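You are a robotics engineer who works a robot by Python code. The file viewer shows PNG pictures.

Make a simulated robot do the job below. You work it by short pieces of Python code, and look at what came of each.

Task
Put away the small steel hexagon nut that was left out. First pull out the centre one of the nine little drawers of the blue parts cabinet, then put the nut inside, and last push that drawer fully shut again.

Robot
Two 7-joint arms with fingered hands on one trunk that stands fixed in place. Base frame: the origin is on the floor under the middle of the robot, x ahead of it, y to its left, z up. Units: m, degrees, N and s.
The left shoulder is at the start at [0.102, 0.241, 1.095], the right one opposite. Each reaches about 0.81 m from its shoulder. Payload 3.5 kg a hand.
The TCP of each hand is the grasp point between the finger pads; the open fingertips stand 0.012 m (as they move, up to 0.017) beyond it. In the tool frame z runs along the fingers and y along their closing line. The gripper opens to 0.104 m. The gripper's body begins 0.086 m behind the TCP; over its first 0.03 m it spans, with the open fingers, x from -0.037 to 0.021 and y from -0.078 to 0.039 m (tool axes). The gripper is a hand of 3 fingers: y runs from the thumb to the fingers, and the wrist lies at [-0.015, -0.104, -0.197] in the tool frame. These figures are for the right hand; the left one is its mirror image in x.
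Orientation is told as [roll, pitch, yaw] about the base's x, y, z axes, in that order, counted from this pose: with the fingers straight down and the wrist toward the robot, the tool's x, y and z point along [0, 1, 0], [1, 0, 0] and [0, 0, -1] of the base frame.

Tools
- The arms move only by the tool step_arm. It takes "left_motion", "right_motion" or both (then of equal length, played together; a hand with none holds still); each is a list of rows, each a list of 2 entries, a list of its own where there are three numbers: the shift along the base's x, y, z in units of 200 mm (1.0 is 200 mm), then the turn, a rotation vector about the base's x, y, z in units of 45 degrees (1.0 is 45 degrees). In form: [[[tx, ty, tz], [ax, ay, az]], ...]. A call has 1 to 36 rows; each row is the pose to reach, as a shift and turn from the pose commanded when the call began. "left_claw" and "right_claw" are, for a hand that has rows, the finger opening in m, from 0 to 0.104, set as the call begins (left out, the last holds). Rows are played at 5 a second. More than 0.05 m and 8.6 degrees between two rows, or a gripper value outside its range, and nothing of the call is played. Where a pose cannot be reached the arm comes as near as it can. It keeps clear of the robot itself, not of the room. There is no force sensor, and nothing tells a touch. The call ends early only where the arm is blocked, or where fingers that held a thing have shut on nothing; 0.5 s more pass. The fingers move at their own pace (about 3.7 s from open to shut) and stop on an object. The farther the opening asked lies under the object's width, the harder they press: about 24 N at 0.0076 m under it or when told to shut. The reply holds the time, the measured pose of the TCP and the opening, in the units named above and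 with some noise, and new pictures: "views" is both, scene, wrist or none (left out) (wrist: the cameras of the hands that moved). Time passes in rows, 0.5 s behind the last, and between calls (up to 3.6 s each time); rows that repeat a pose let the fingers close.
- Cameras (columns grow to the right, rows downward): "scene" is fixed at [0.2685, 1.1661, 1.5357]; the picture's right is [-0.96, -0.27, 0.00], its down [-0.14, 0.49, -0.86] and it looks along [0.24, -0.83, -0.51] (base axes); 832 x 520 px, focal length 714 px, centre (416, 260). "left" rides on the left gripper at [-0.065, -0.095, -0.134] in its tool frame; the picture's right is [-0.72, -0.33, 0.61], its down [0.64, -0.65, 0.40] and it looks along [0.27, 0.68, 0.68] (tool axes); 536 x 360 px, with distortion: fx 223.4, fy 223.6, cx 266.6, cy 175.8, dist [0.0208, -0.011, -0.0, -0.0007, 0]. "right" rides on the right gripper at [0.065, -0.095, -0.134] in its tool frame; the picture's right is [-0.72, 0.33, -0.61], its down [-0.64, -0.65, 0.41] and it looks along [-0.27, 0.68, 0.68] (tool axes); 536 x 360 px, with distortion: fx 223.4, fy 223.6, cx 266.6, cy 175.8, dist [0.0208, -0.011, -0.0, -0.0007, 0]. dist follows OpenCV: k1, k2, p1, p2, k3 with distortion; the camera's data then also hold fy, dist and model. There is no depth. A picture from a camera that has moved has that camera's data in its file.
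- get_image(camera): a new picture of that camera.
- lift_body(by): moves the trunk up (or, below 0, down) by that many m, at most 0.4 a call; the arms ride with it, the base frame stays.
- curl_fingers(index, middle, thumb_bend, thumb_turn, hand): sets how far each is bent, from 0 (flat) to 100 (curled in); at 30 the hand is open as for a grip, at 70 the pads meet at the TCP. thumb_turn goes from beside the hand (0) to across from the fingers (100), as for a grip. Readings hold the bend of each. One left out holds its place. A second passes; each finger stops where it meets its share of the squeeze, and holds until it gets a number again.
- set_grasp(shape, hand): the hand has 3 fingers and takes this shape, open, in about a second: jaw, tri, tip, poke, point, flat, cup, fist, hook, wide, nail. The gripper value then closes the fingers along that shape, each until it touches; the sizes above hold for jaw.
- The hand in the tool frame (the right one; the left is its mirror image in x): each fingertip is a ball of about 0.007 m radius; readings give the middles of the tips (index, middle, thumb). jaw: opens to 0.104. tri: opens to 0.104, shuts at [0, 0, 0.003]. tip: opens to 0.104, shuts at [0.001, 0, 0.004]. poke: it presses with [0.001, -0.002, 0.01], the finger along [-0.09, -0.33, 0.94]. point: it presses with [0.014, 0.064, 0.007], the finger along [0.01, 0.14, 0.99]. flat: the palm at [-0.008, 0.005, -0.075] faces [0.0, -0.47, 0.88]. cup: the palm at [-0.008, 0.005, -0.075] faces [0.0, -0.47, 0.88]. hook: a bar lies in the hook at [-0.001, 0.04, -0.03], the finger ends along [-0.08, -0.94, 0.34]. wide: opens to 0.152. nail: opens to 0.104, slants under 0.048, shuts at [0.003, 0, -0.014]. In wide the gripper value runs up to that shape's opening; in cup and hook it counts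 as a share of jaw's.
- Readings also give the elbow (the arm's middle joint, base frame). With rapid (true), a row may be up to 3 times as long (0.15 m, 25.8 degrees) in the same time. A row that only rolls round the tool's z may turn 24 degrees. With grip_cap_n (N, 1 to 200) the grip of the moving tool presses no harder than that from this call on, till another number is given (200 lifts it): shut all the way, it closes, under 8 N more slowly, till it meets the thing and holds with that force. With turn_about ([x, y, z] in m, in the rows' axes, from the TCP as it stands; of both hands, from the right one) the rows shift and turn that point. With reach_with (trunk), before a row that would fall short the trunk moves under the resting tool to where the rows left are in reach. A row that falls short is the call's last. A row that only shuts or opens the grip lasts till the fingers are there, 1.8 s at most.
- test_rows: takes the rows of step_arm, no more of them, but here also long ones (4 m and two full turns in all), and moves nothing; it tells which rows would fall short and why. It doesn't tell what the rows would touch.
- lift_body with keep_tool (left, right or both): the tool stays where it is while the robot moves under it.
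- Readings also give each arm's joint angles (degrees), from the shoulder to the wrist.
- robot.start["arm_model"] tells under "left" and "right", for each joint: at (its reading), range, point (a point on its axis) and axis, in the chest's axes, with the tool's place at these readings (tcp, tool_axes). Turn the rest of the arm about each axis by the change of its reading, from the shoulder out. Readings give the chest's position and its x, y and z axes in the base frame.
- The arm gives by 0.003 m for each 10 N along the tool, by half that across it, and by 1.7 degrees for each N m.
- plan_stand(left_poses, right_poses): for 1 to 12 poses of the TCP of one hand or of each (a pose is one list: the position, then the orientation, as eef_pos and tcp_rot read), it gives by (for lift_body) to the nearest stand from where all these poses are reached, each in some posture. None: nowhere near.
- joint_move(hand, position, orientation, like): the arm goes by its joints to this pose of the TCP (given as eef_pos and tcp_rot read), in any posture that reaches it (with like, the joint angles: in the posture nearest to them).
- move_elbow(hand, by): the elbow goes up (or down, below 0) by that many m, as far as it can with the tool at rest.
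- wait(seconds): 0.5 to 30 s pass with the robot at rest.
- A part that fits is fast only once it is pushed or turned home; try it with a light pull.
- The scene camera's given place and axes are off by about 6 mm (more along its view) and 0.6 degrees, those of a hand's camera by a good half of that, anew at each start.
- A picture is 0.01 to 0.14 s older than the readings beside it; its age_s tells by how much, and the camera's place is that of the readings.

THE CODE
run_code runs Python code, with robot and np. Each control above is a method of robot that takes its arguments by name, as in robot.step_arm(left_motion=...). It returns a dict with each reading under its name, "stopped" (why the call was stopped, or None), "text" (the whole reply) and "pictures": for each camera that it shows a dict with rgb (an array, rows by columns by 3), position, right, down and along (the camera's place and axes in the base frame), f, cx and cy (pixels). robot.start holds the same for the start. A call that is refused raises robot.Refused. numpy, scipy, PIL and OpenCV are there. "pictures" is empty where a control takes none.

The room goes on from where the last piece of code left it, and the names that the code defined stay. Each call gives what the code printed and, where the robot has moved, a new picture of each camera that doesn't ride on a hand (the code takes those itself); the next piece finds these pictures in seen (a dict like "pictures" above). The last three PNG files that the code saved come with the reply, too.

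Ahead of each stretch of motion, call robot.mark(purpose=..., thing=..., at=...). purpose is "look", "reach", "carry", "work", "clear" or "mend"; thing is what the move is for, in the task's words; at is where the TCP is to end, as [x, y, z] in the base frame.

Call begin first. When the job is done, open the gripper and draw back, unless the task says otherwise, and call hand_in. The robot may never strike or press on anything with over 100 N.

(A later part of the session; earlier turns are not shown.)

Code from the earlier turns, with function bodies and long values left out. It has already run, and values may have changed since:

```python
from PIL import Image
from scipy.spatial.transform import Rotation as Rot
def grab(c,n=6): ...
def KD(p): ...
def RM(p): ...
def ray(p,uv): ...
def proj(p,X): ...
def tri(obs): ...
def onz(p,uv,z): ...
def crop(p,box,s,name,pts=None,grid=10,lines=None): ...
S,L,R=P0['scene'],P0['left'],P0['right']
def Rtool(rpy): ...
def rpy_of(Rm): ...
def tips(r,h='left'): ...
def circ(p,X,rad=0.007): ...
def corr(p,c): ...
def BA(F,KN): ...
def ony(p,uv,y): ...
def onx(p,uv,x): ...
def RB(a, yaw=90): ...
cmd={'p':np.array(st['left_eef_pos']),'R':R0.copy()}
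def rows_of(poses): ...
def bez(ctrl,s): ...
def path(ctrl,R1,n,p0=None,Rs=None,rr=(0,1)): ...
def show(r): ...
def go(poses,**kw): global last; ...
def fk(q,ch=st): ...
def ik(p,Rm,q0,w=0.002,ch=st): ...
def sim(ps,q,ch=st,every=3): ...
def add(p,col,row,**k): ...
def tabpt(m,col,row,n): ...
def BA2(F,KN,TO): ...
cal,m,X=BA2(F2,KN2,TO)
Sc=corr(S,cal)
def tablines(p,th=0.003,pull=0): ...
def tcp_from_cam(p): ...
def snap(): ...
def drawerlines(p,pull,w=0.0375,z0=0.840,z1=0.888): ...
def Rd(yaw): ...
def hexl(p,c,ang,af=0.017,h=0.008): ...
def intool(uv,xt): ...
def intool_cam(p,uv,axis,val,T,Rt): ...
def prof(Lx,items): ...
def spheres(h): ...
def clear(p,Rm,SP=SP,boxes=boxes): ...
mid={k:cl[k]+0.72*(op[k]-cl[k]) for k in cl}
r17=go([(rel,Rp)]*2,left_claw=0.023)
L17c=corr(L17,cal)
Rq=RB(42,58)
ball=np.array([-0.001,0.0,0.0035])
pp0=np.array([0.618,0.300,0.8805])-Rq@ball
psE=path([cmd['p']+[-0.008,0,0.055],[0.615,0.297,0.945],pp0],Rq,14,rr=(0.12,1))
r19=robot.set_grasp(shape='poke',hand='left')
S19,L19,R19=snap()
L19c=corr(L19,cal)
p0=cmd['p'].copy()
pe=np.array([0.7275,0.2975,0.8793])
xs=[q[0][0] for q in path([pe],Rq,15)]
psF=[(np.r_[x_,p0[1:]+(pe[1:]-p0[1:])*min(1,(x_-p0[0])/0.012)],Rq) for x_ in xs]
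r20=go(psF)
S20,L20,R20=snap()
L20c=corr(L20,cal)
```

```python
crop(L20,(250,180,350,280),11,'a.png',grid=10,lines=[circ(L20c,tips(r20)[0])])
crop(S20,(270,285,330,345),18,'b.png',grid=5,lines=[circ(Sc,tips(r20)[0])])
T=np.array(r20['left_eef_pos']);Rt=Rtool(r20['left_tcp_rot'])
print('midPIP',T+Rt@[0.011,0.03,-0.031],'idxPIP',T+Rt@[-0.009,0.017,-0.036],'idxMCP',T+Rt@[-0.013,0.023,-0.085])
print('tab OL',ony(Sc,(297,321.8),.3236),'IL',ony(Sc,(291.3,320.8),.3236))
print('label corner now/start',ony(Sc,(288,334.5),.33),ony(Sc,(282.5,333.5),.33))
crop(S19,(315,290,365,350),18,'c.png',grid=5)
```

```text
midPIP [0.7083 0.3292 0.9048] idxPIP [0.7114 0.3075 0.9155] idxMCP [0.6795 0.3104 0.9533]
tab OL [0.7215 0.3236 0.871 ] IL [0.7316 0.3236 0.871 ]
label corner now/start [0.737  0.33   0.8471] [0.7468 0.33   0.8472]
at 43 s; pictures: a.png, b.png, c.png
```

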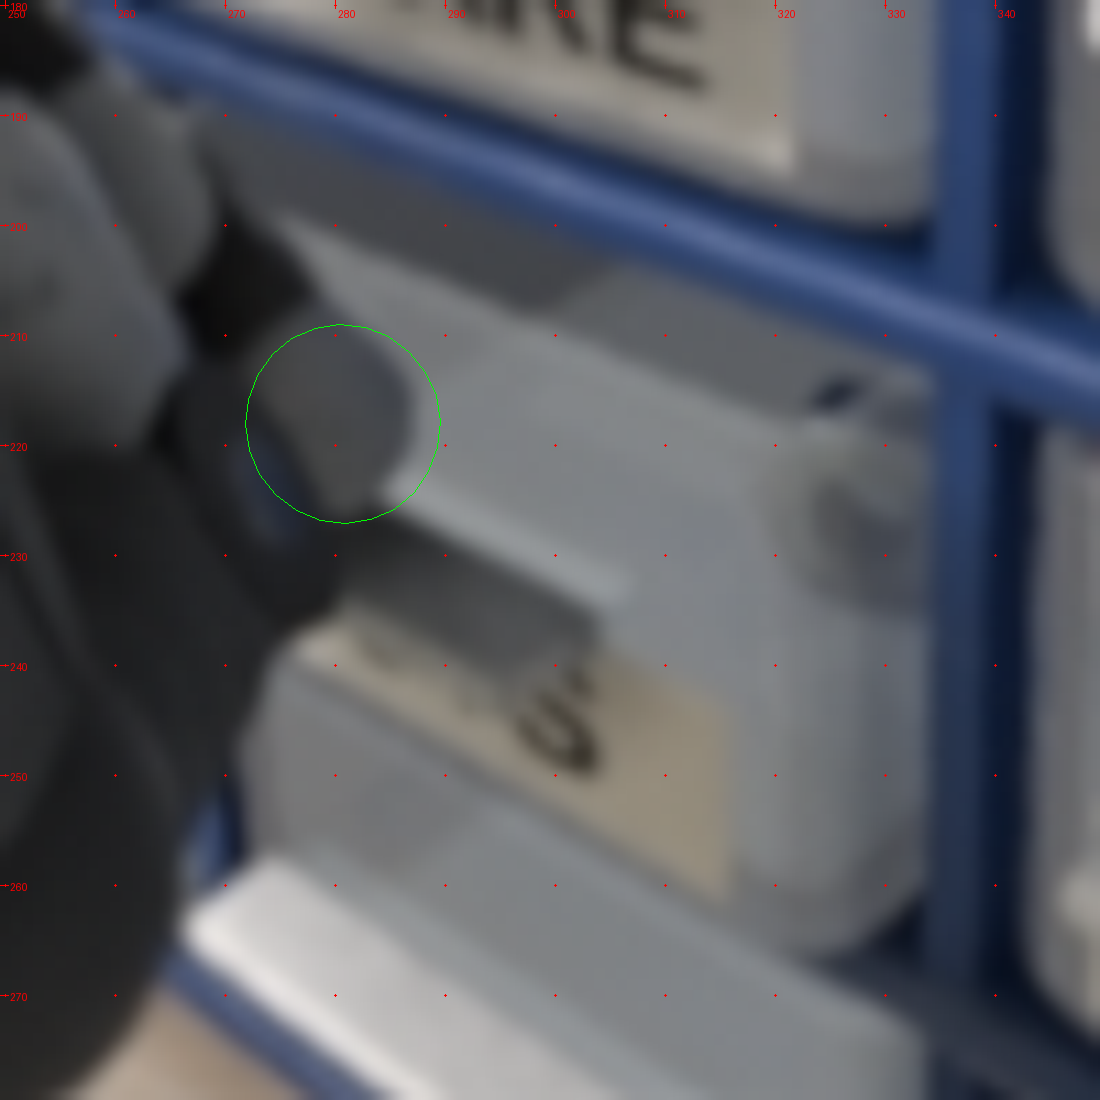

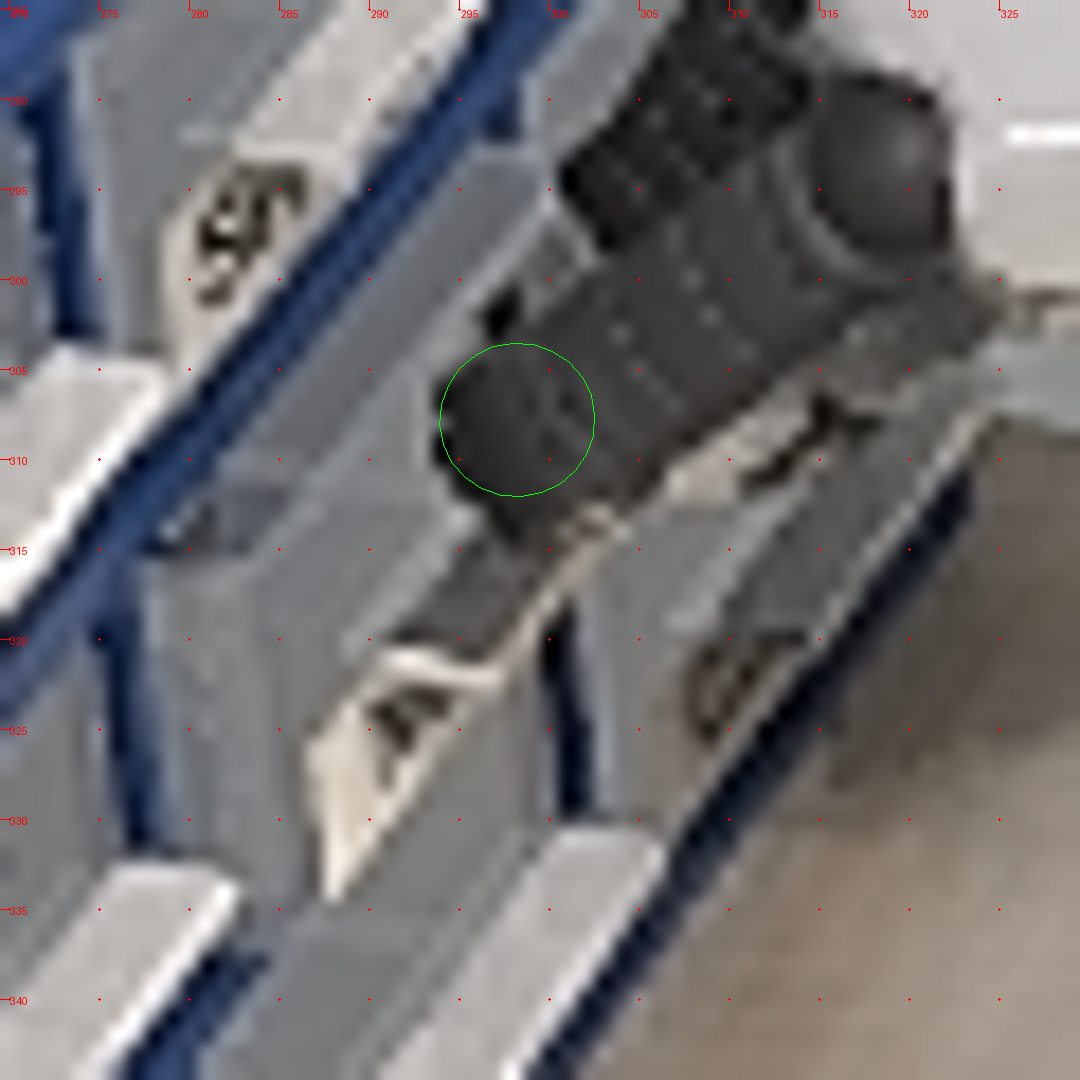

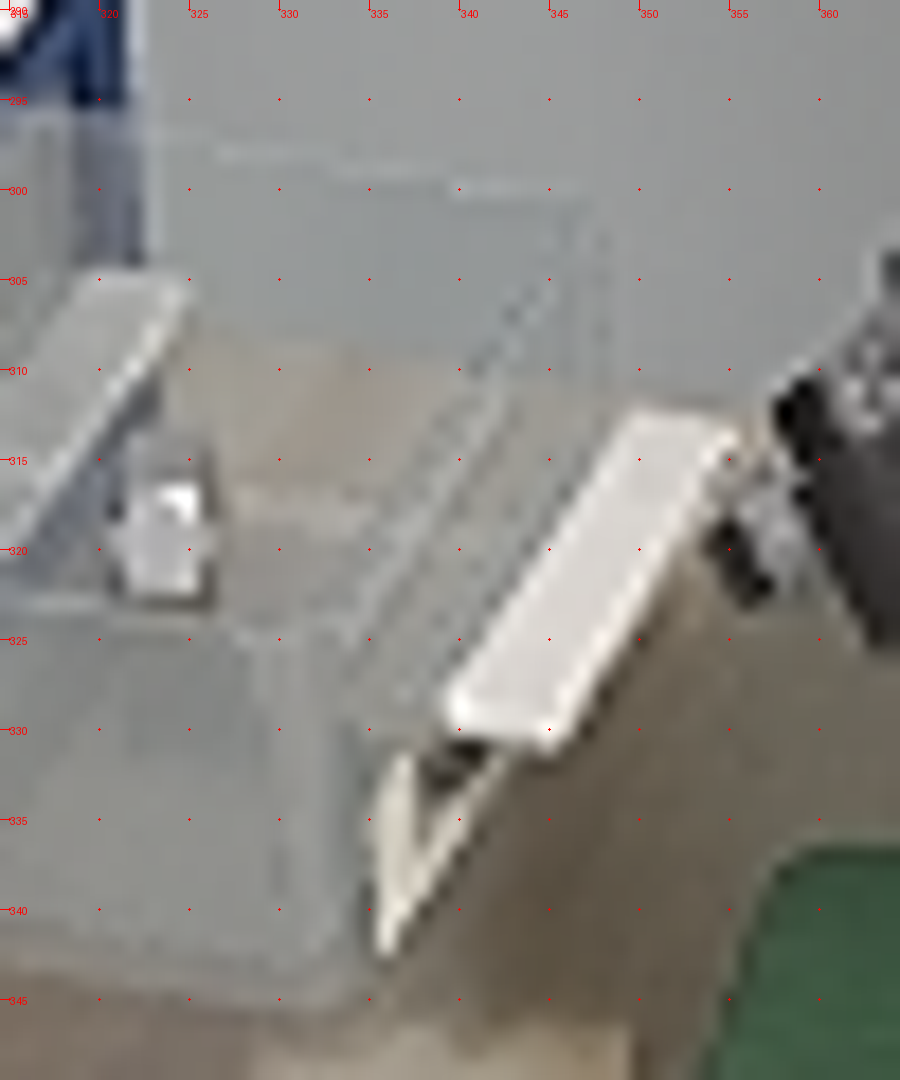

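```python
print(tri([(L20c,(247.5,180)),(Sc,(304.5,294.5))]))
for y in(.30,.305,.31,.315): print(ony(Sc,(300.5,294),y),ony(L20c,(247.5,180),y))
bt=np.array([-0.0028,0.0003,0.003])
b0=cmd['p']+Rq@bt
Rq2=RB(34,58)
psG=[(b-Rm@bt,Rm) for b,Rm in path([b0+[0.0125,0,0]],Rq2,6,b0,Rq)]
print(psG[-1][0]+Rq2@[-0.009,0.017,-0.036])
print(robot.test_rows(left_motion=rows_of(psG))['text'])
```

```text
(array([0.7115, 0.3075, 0.9153]), [array([-0.1,  0.1]), array([-0. , -0.1])])
[0.7223 0.3    0.9095] [0.7065 0.3    0.9188]
[0.7197 0.305  0.9131] [0.7099 0.305  0.9165]
[0.7171 0.31   0.9167] [0.7133 0.31   0.9141]
[0.7144 0.315  0.9203] [0.7167 0.315  0.9118]
[0.7195 0.3071 0.9127]
every row is in reach
left fingertips at the last pose, as now bent (base frame): [[0.743, 0.297, 0.879], [0.695, 0.3, 0.898], [0.707, 0.292, 0.905]]
at 43 s; pictures: scene
```

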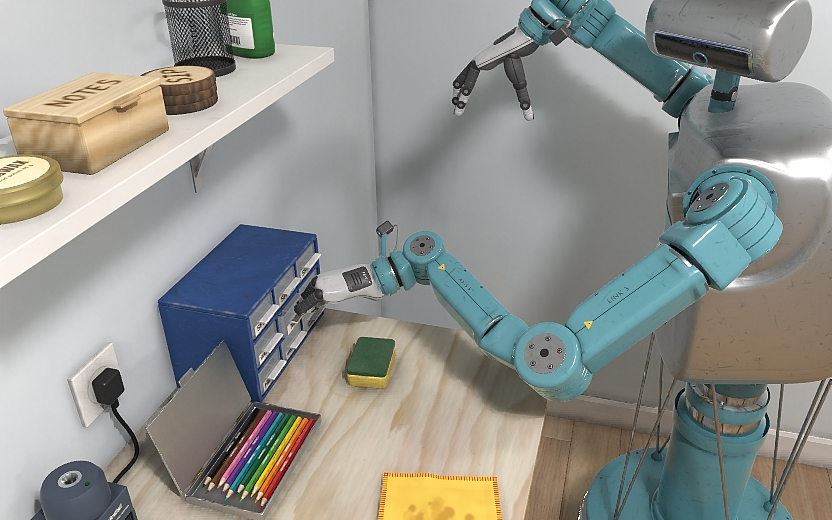

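```python
robot.mark(purpose='work',thing='centre drawer of the blue parts cabinet',at=psG[-1][0].tolist())
r21=go(psG)
S21,L21,R21=snap();L21c=corr(L21,cal)
crop(L21,(200,110,400,310),6,'a.png',grid=0,lines=tablines(L21c))
crop(S21,(265,285,315,345),18,'b.png',grid=5)
crop(R21,(65,0,245,155),7,'c.png',grid=0,lines=tablines(corr(R21,cal)))
```

```text
stopped None
clock 45.2
left_eef_pos [0.7379, 0.2988, 0.8792]
left_tcp_rot [-51.3, -26.1, 70.6]
left_grip_width 0.0001
left_bend [72.0, 93.0, 100.0, 100.0]
left_fingertips [[-0.0029, -0.0027, 0.002], [0.0084, -0.0029, -0.0469], [-0.0056, -0.0036, -0.0416]]
left_joint angles [56.4, 29.5, -47.2, 85.9, -26.5, -71.1, 122.2]
left_elbow [0.3021, 0.3707, 0.9092]
chest position [0.0819, -0.0004, 1.0997]
tips [[0.7401 0.295  0.8789]
 [0.6942 0.3008 0.8984]
 [0.7051 0.2928 0.9049]]
cmd [0.74   0.2975 0.8788] [-51.5025 -26.0607  70.7394]
at 45 s; pictures: scene, a.png, b.png, c.png
```

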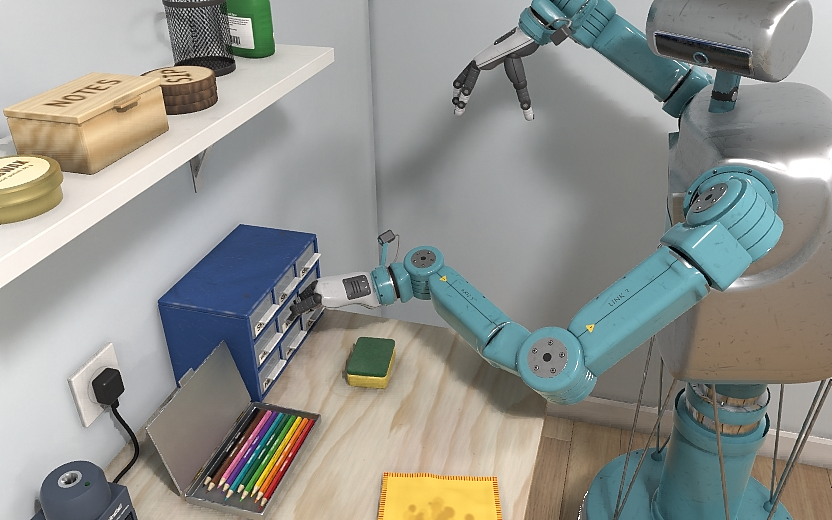

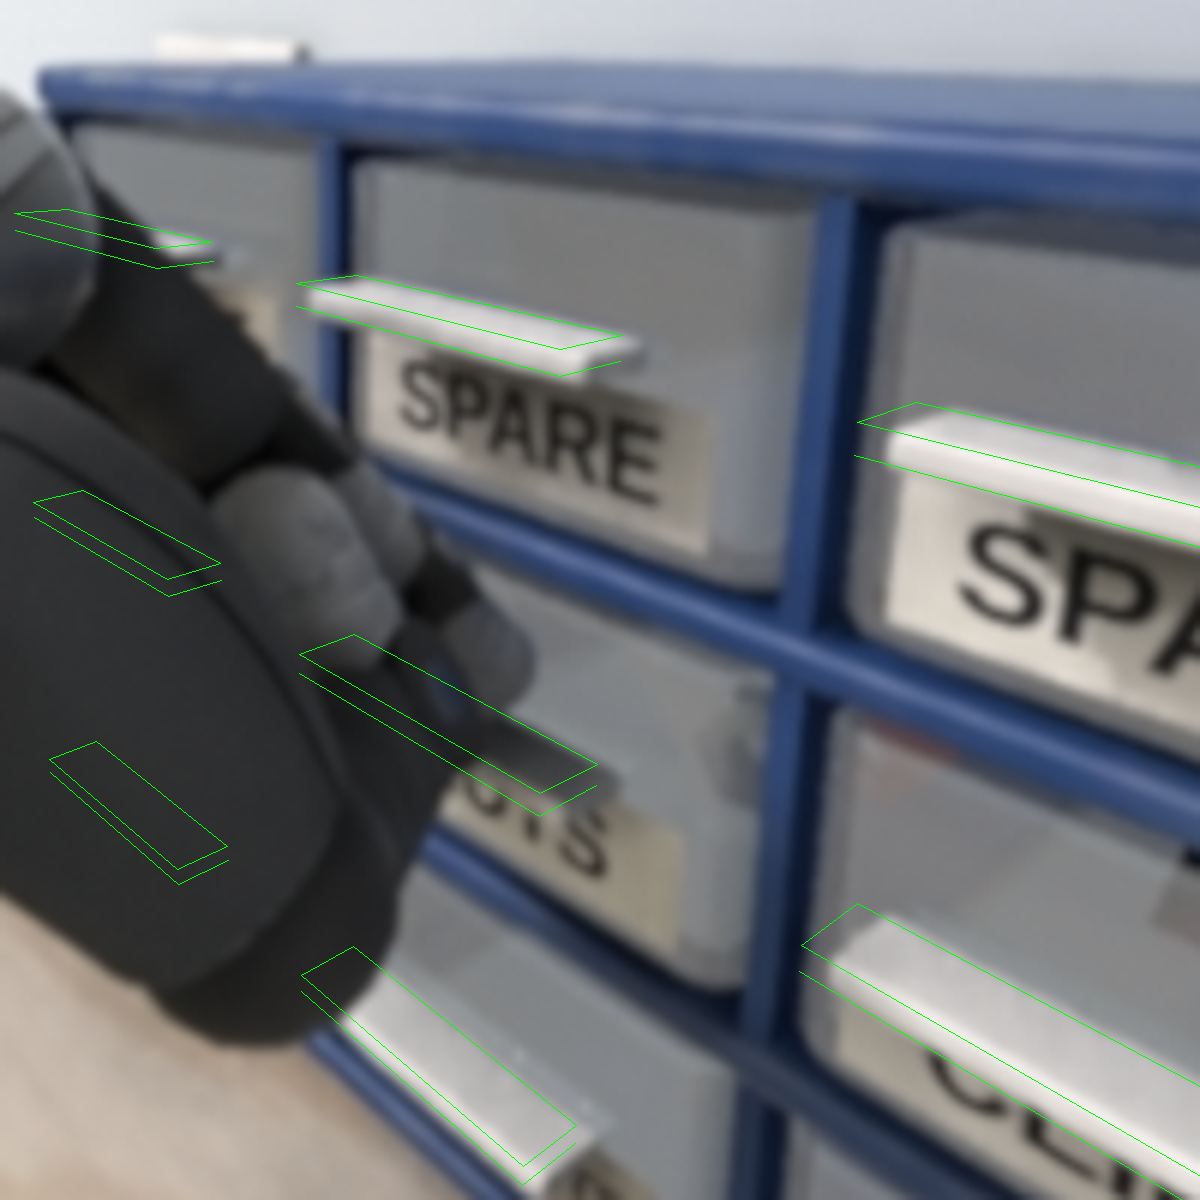

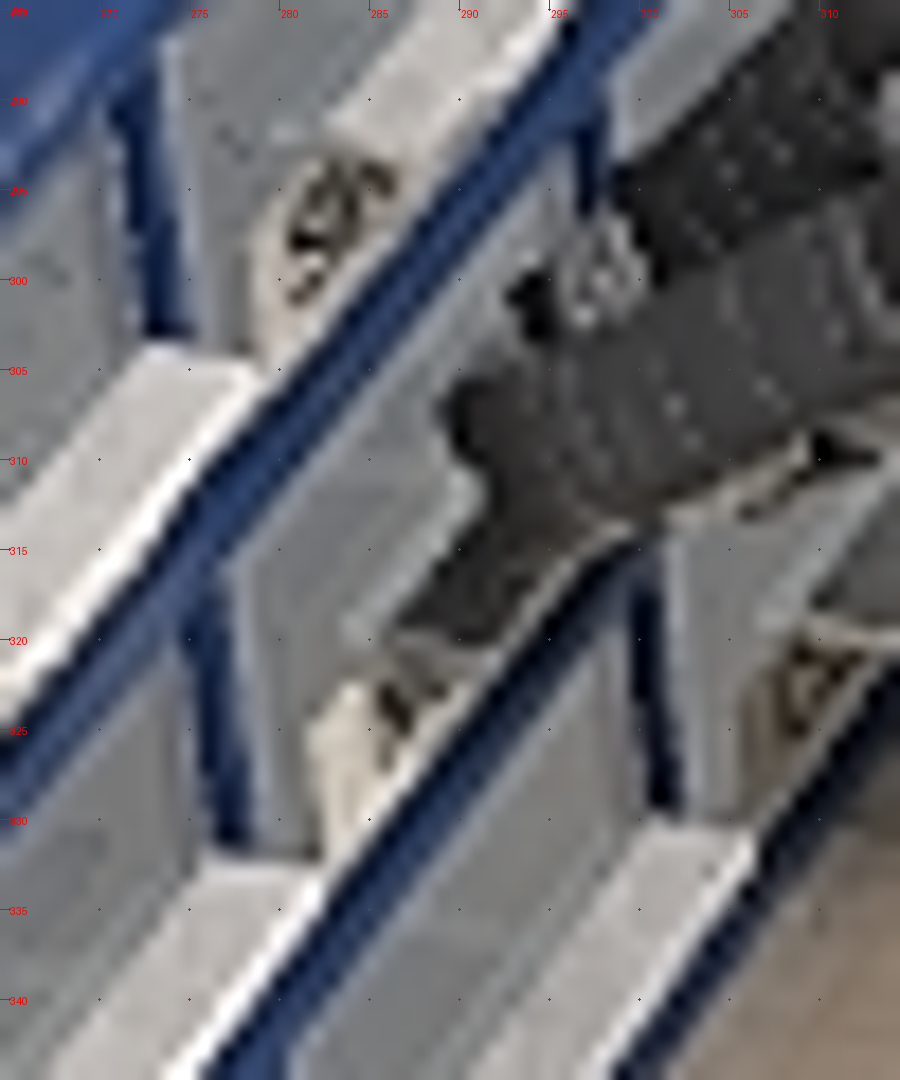

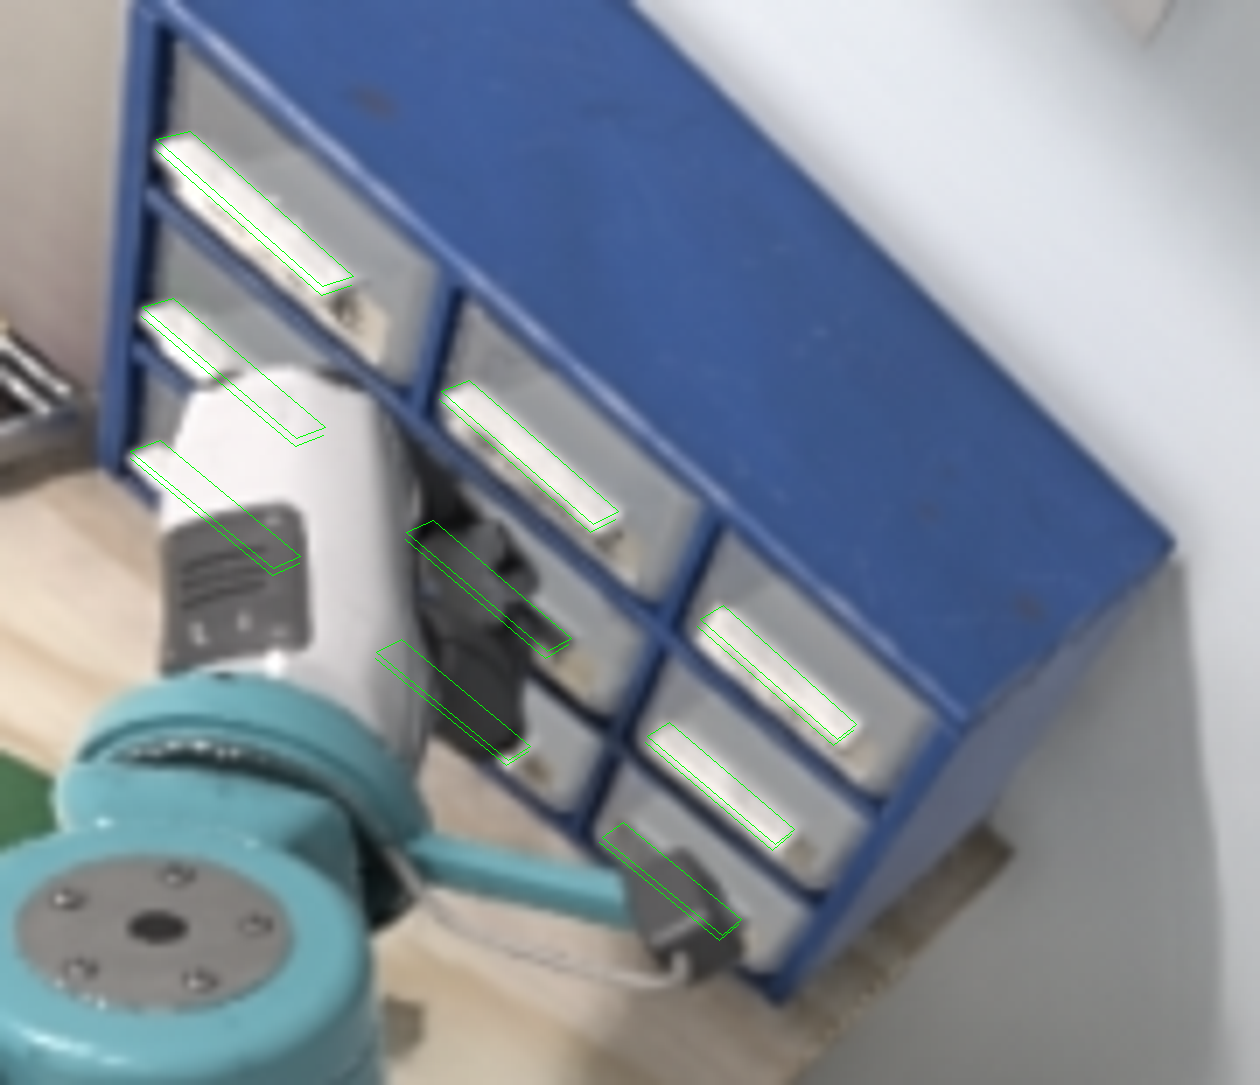

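```python
end=np.array([0.58,0.32,0.97])
psH=path([cmd['p']+[-0.08,0,0.008],end],RB(48,45),11)
robot.mark(purpose='clear',thing='centre drawer of the blue parts cabinet',at=end.tolist())
r22=go(psH)
r23=robot.set_grasp(shape='jaw',hand='left');show(r23)
S23,L23,R23=snap()
box=(240,250,340,400)
a=Image.fromarray(S['rgb']).crop(box).resize((700,1050),Image.BICUBIC);b=Image.fromarray(S23['rgb']).crop(box).resize((700,1050),Image.BICUBIC)
im=Image.new('RGB',(1400,1050));im.paste(a,(0,0));im.paste(b,(700,0));im.save('a.png')
crop(L23,(0,0,536,360),2,'b.png',grid=0)
crop(R23,(65,0,245,155),7,'c.png',grid=0,lines=tablines(corr(R23,cal)))
```

```text
stopped None
clock 47.8
left_eef_pos [0.5793, 0.3182, 0.9683]
left_tcp_rot [-32.5, -28.1, 53.5]
left_grip_width 0.0001
left_bend [71.0, 93.0, 100.0, 100.0]
left_fingertips [[-0.0017, 0.0012, 0.0023], [0.0084, -0.0029, -0.0469], [-0.0056, -0.0036, -0.0416]]
left_joint angles [53.2, 54.6, -39.7, 133.1, 0.6, -96.4, 98.9]
left_elbow [0.2392, 0.4743, 0.9658]
chest position [0.0824, -0.0006, 1.0998]
tips [[0.5824 0.3179 0.968 ]
 [0.542  0.3221 0.9978]
 [0.5526 0.3117 1.0002]]
cmd [0.58 0.32 0.97] [-32.4842 -28.2388  53.3823]
stopped None
clock 48.7
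left_eef_pos [0.5796, 0.3184, 0.9683]
left_tcp_rot [-32.5, -28.2, 53.6]
left_grip_width 0.0978
left_bend [33.0, 32.0, 34.0, 97.0]
left_fingertips [[-0.0053, 0.0546, 0.0032], [0.011, 0.057, 0.0049], [-0.0011, -0.0553, 0.0032]]
left_joint angles [53.2, 54.6, -39.7, 133.0, 0.6, -96.4, 98.9]
left_elbow [0.2392, 0.4743, 0.9658]
chest position [0.0826, 0.0002, 1.0994]
tips [[0.6131 0.3534 0.9942]
 [0.6069 0.3666 0.9864]
 [0.5534 0.2784 0.9403]]
at 49 s; pictures: scene, a.png, b.png, c.png
```

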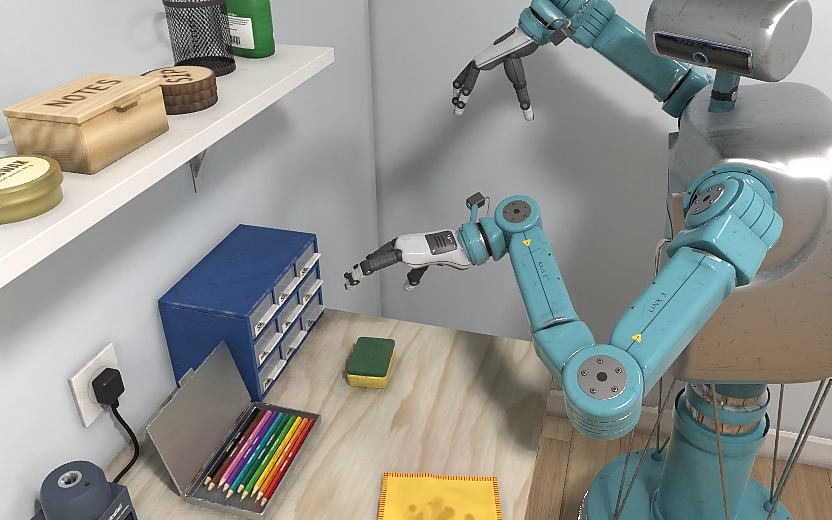

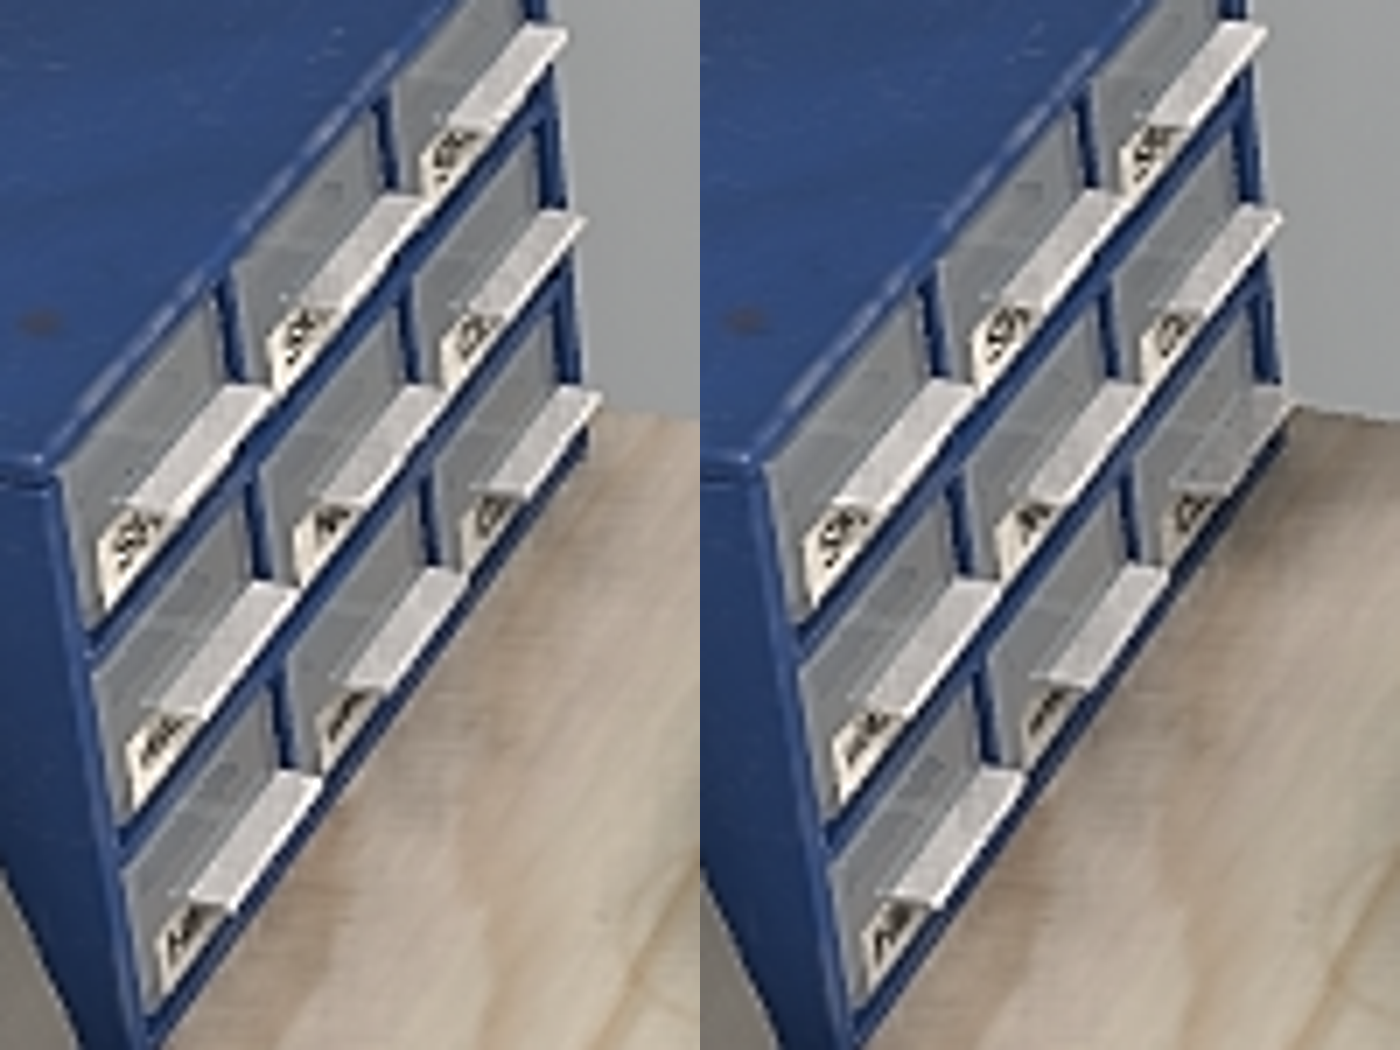

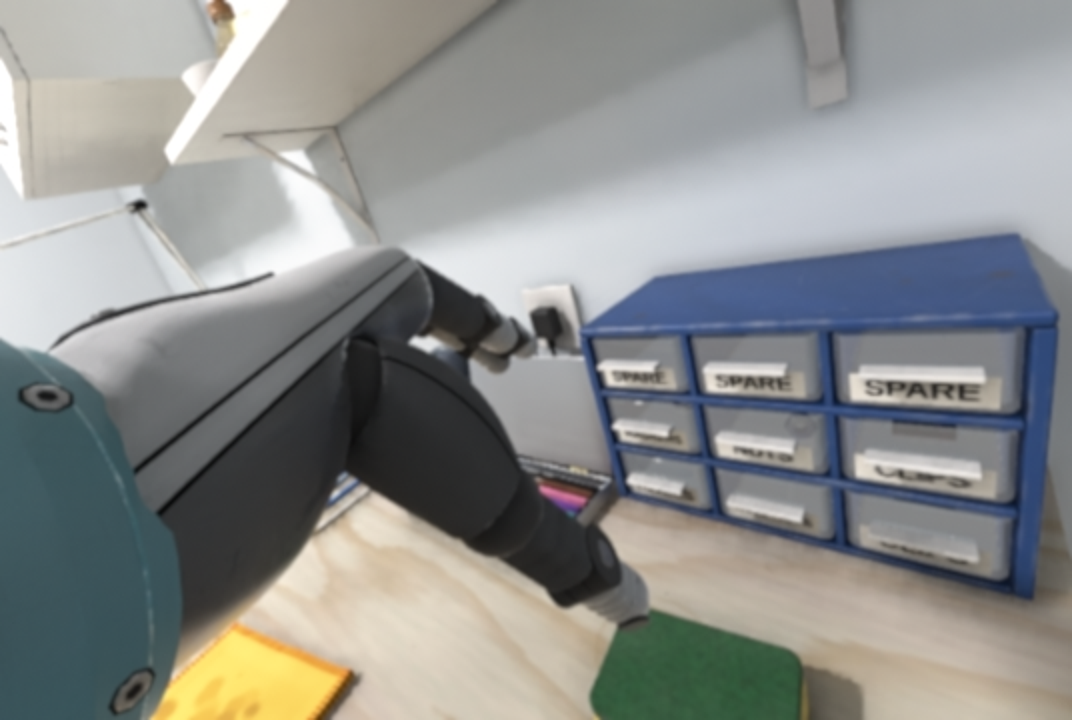

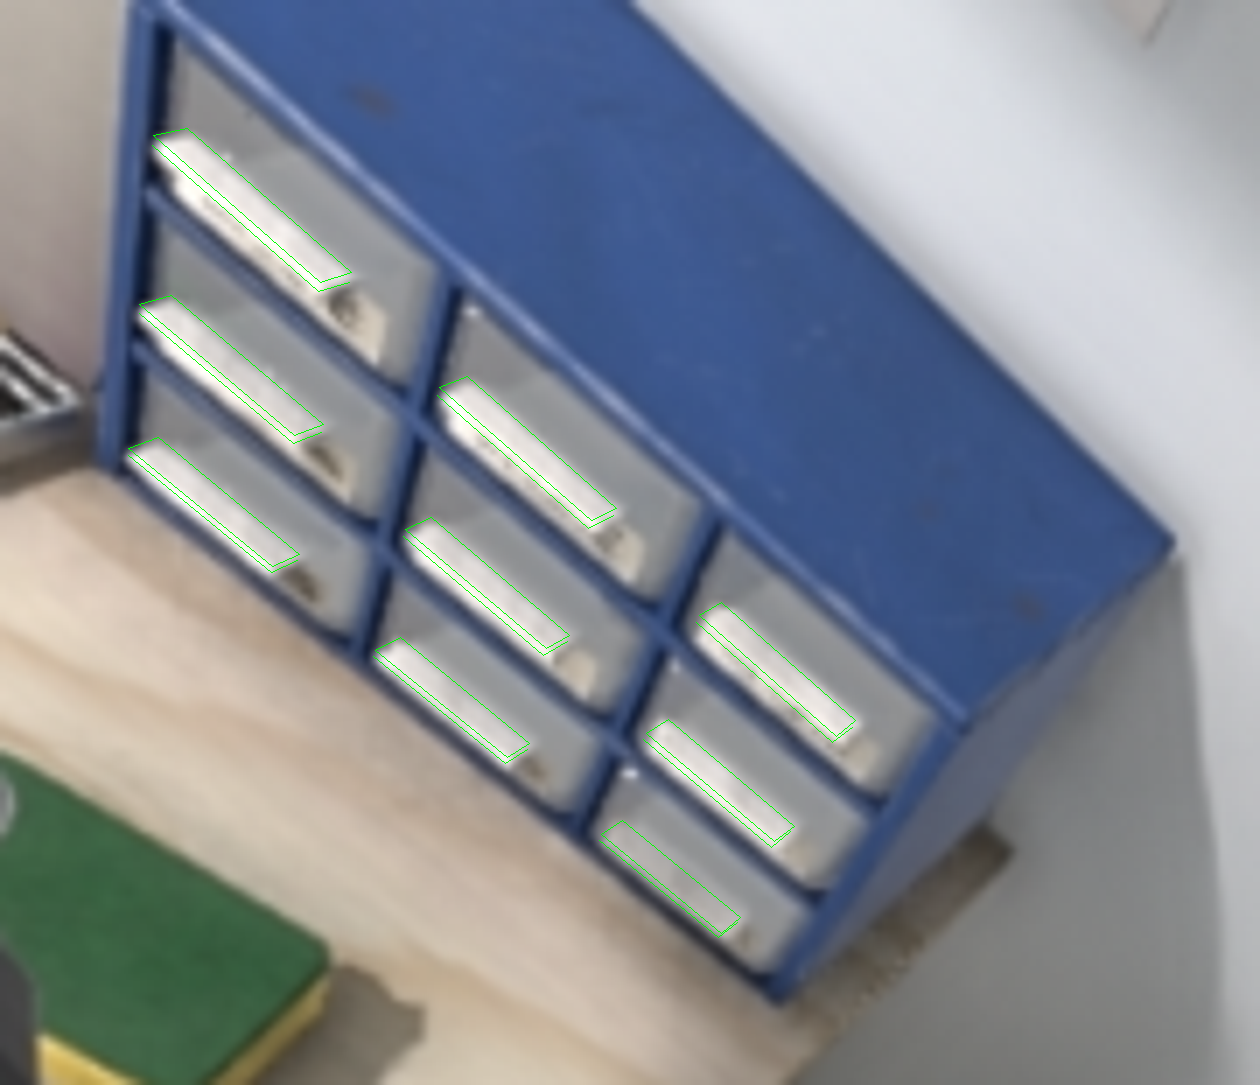

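Request:
hand_in()

```text
Handed in.
```

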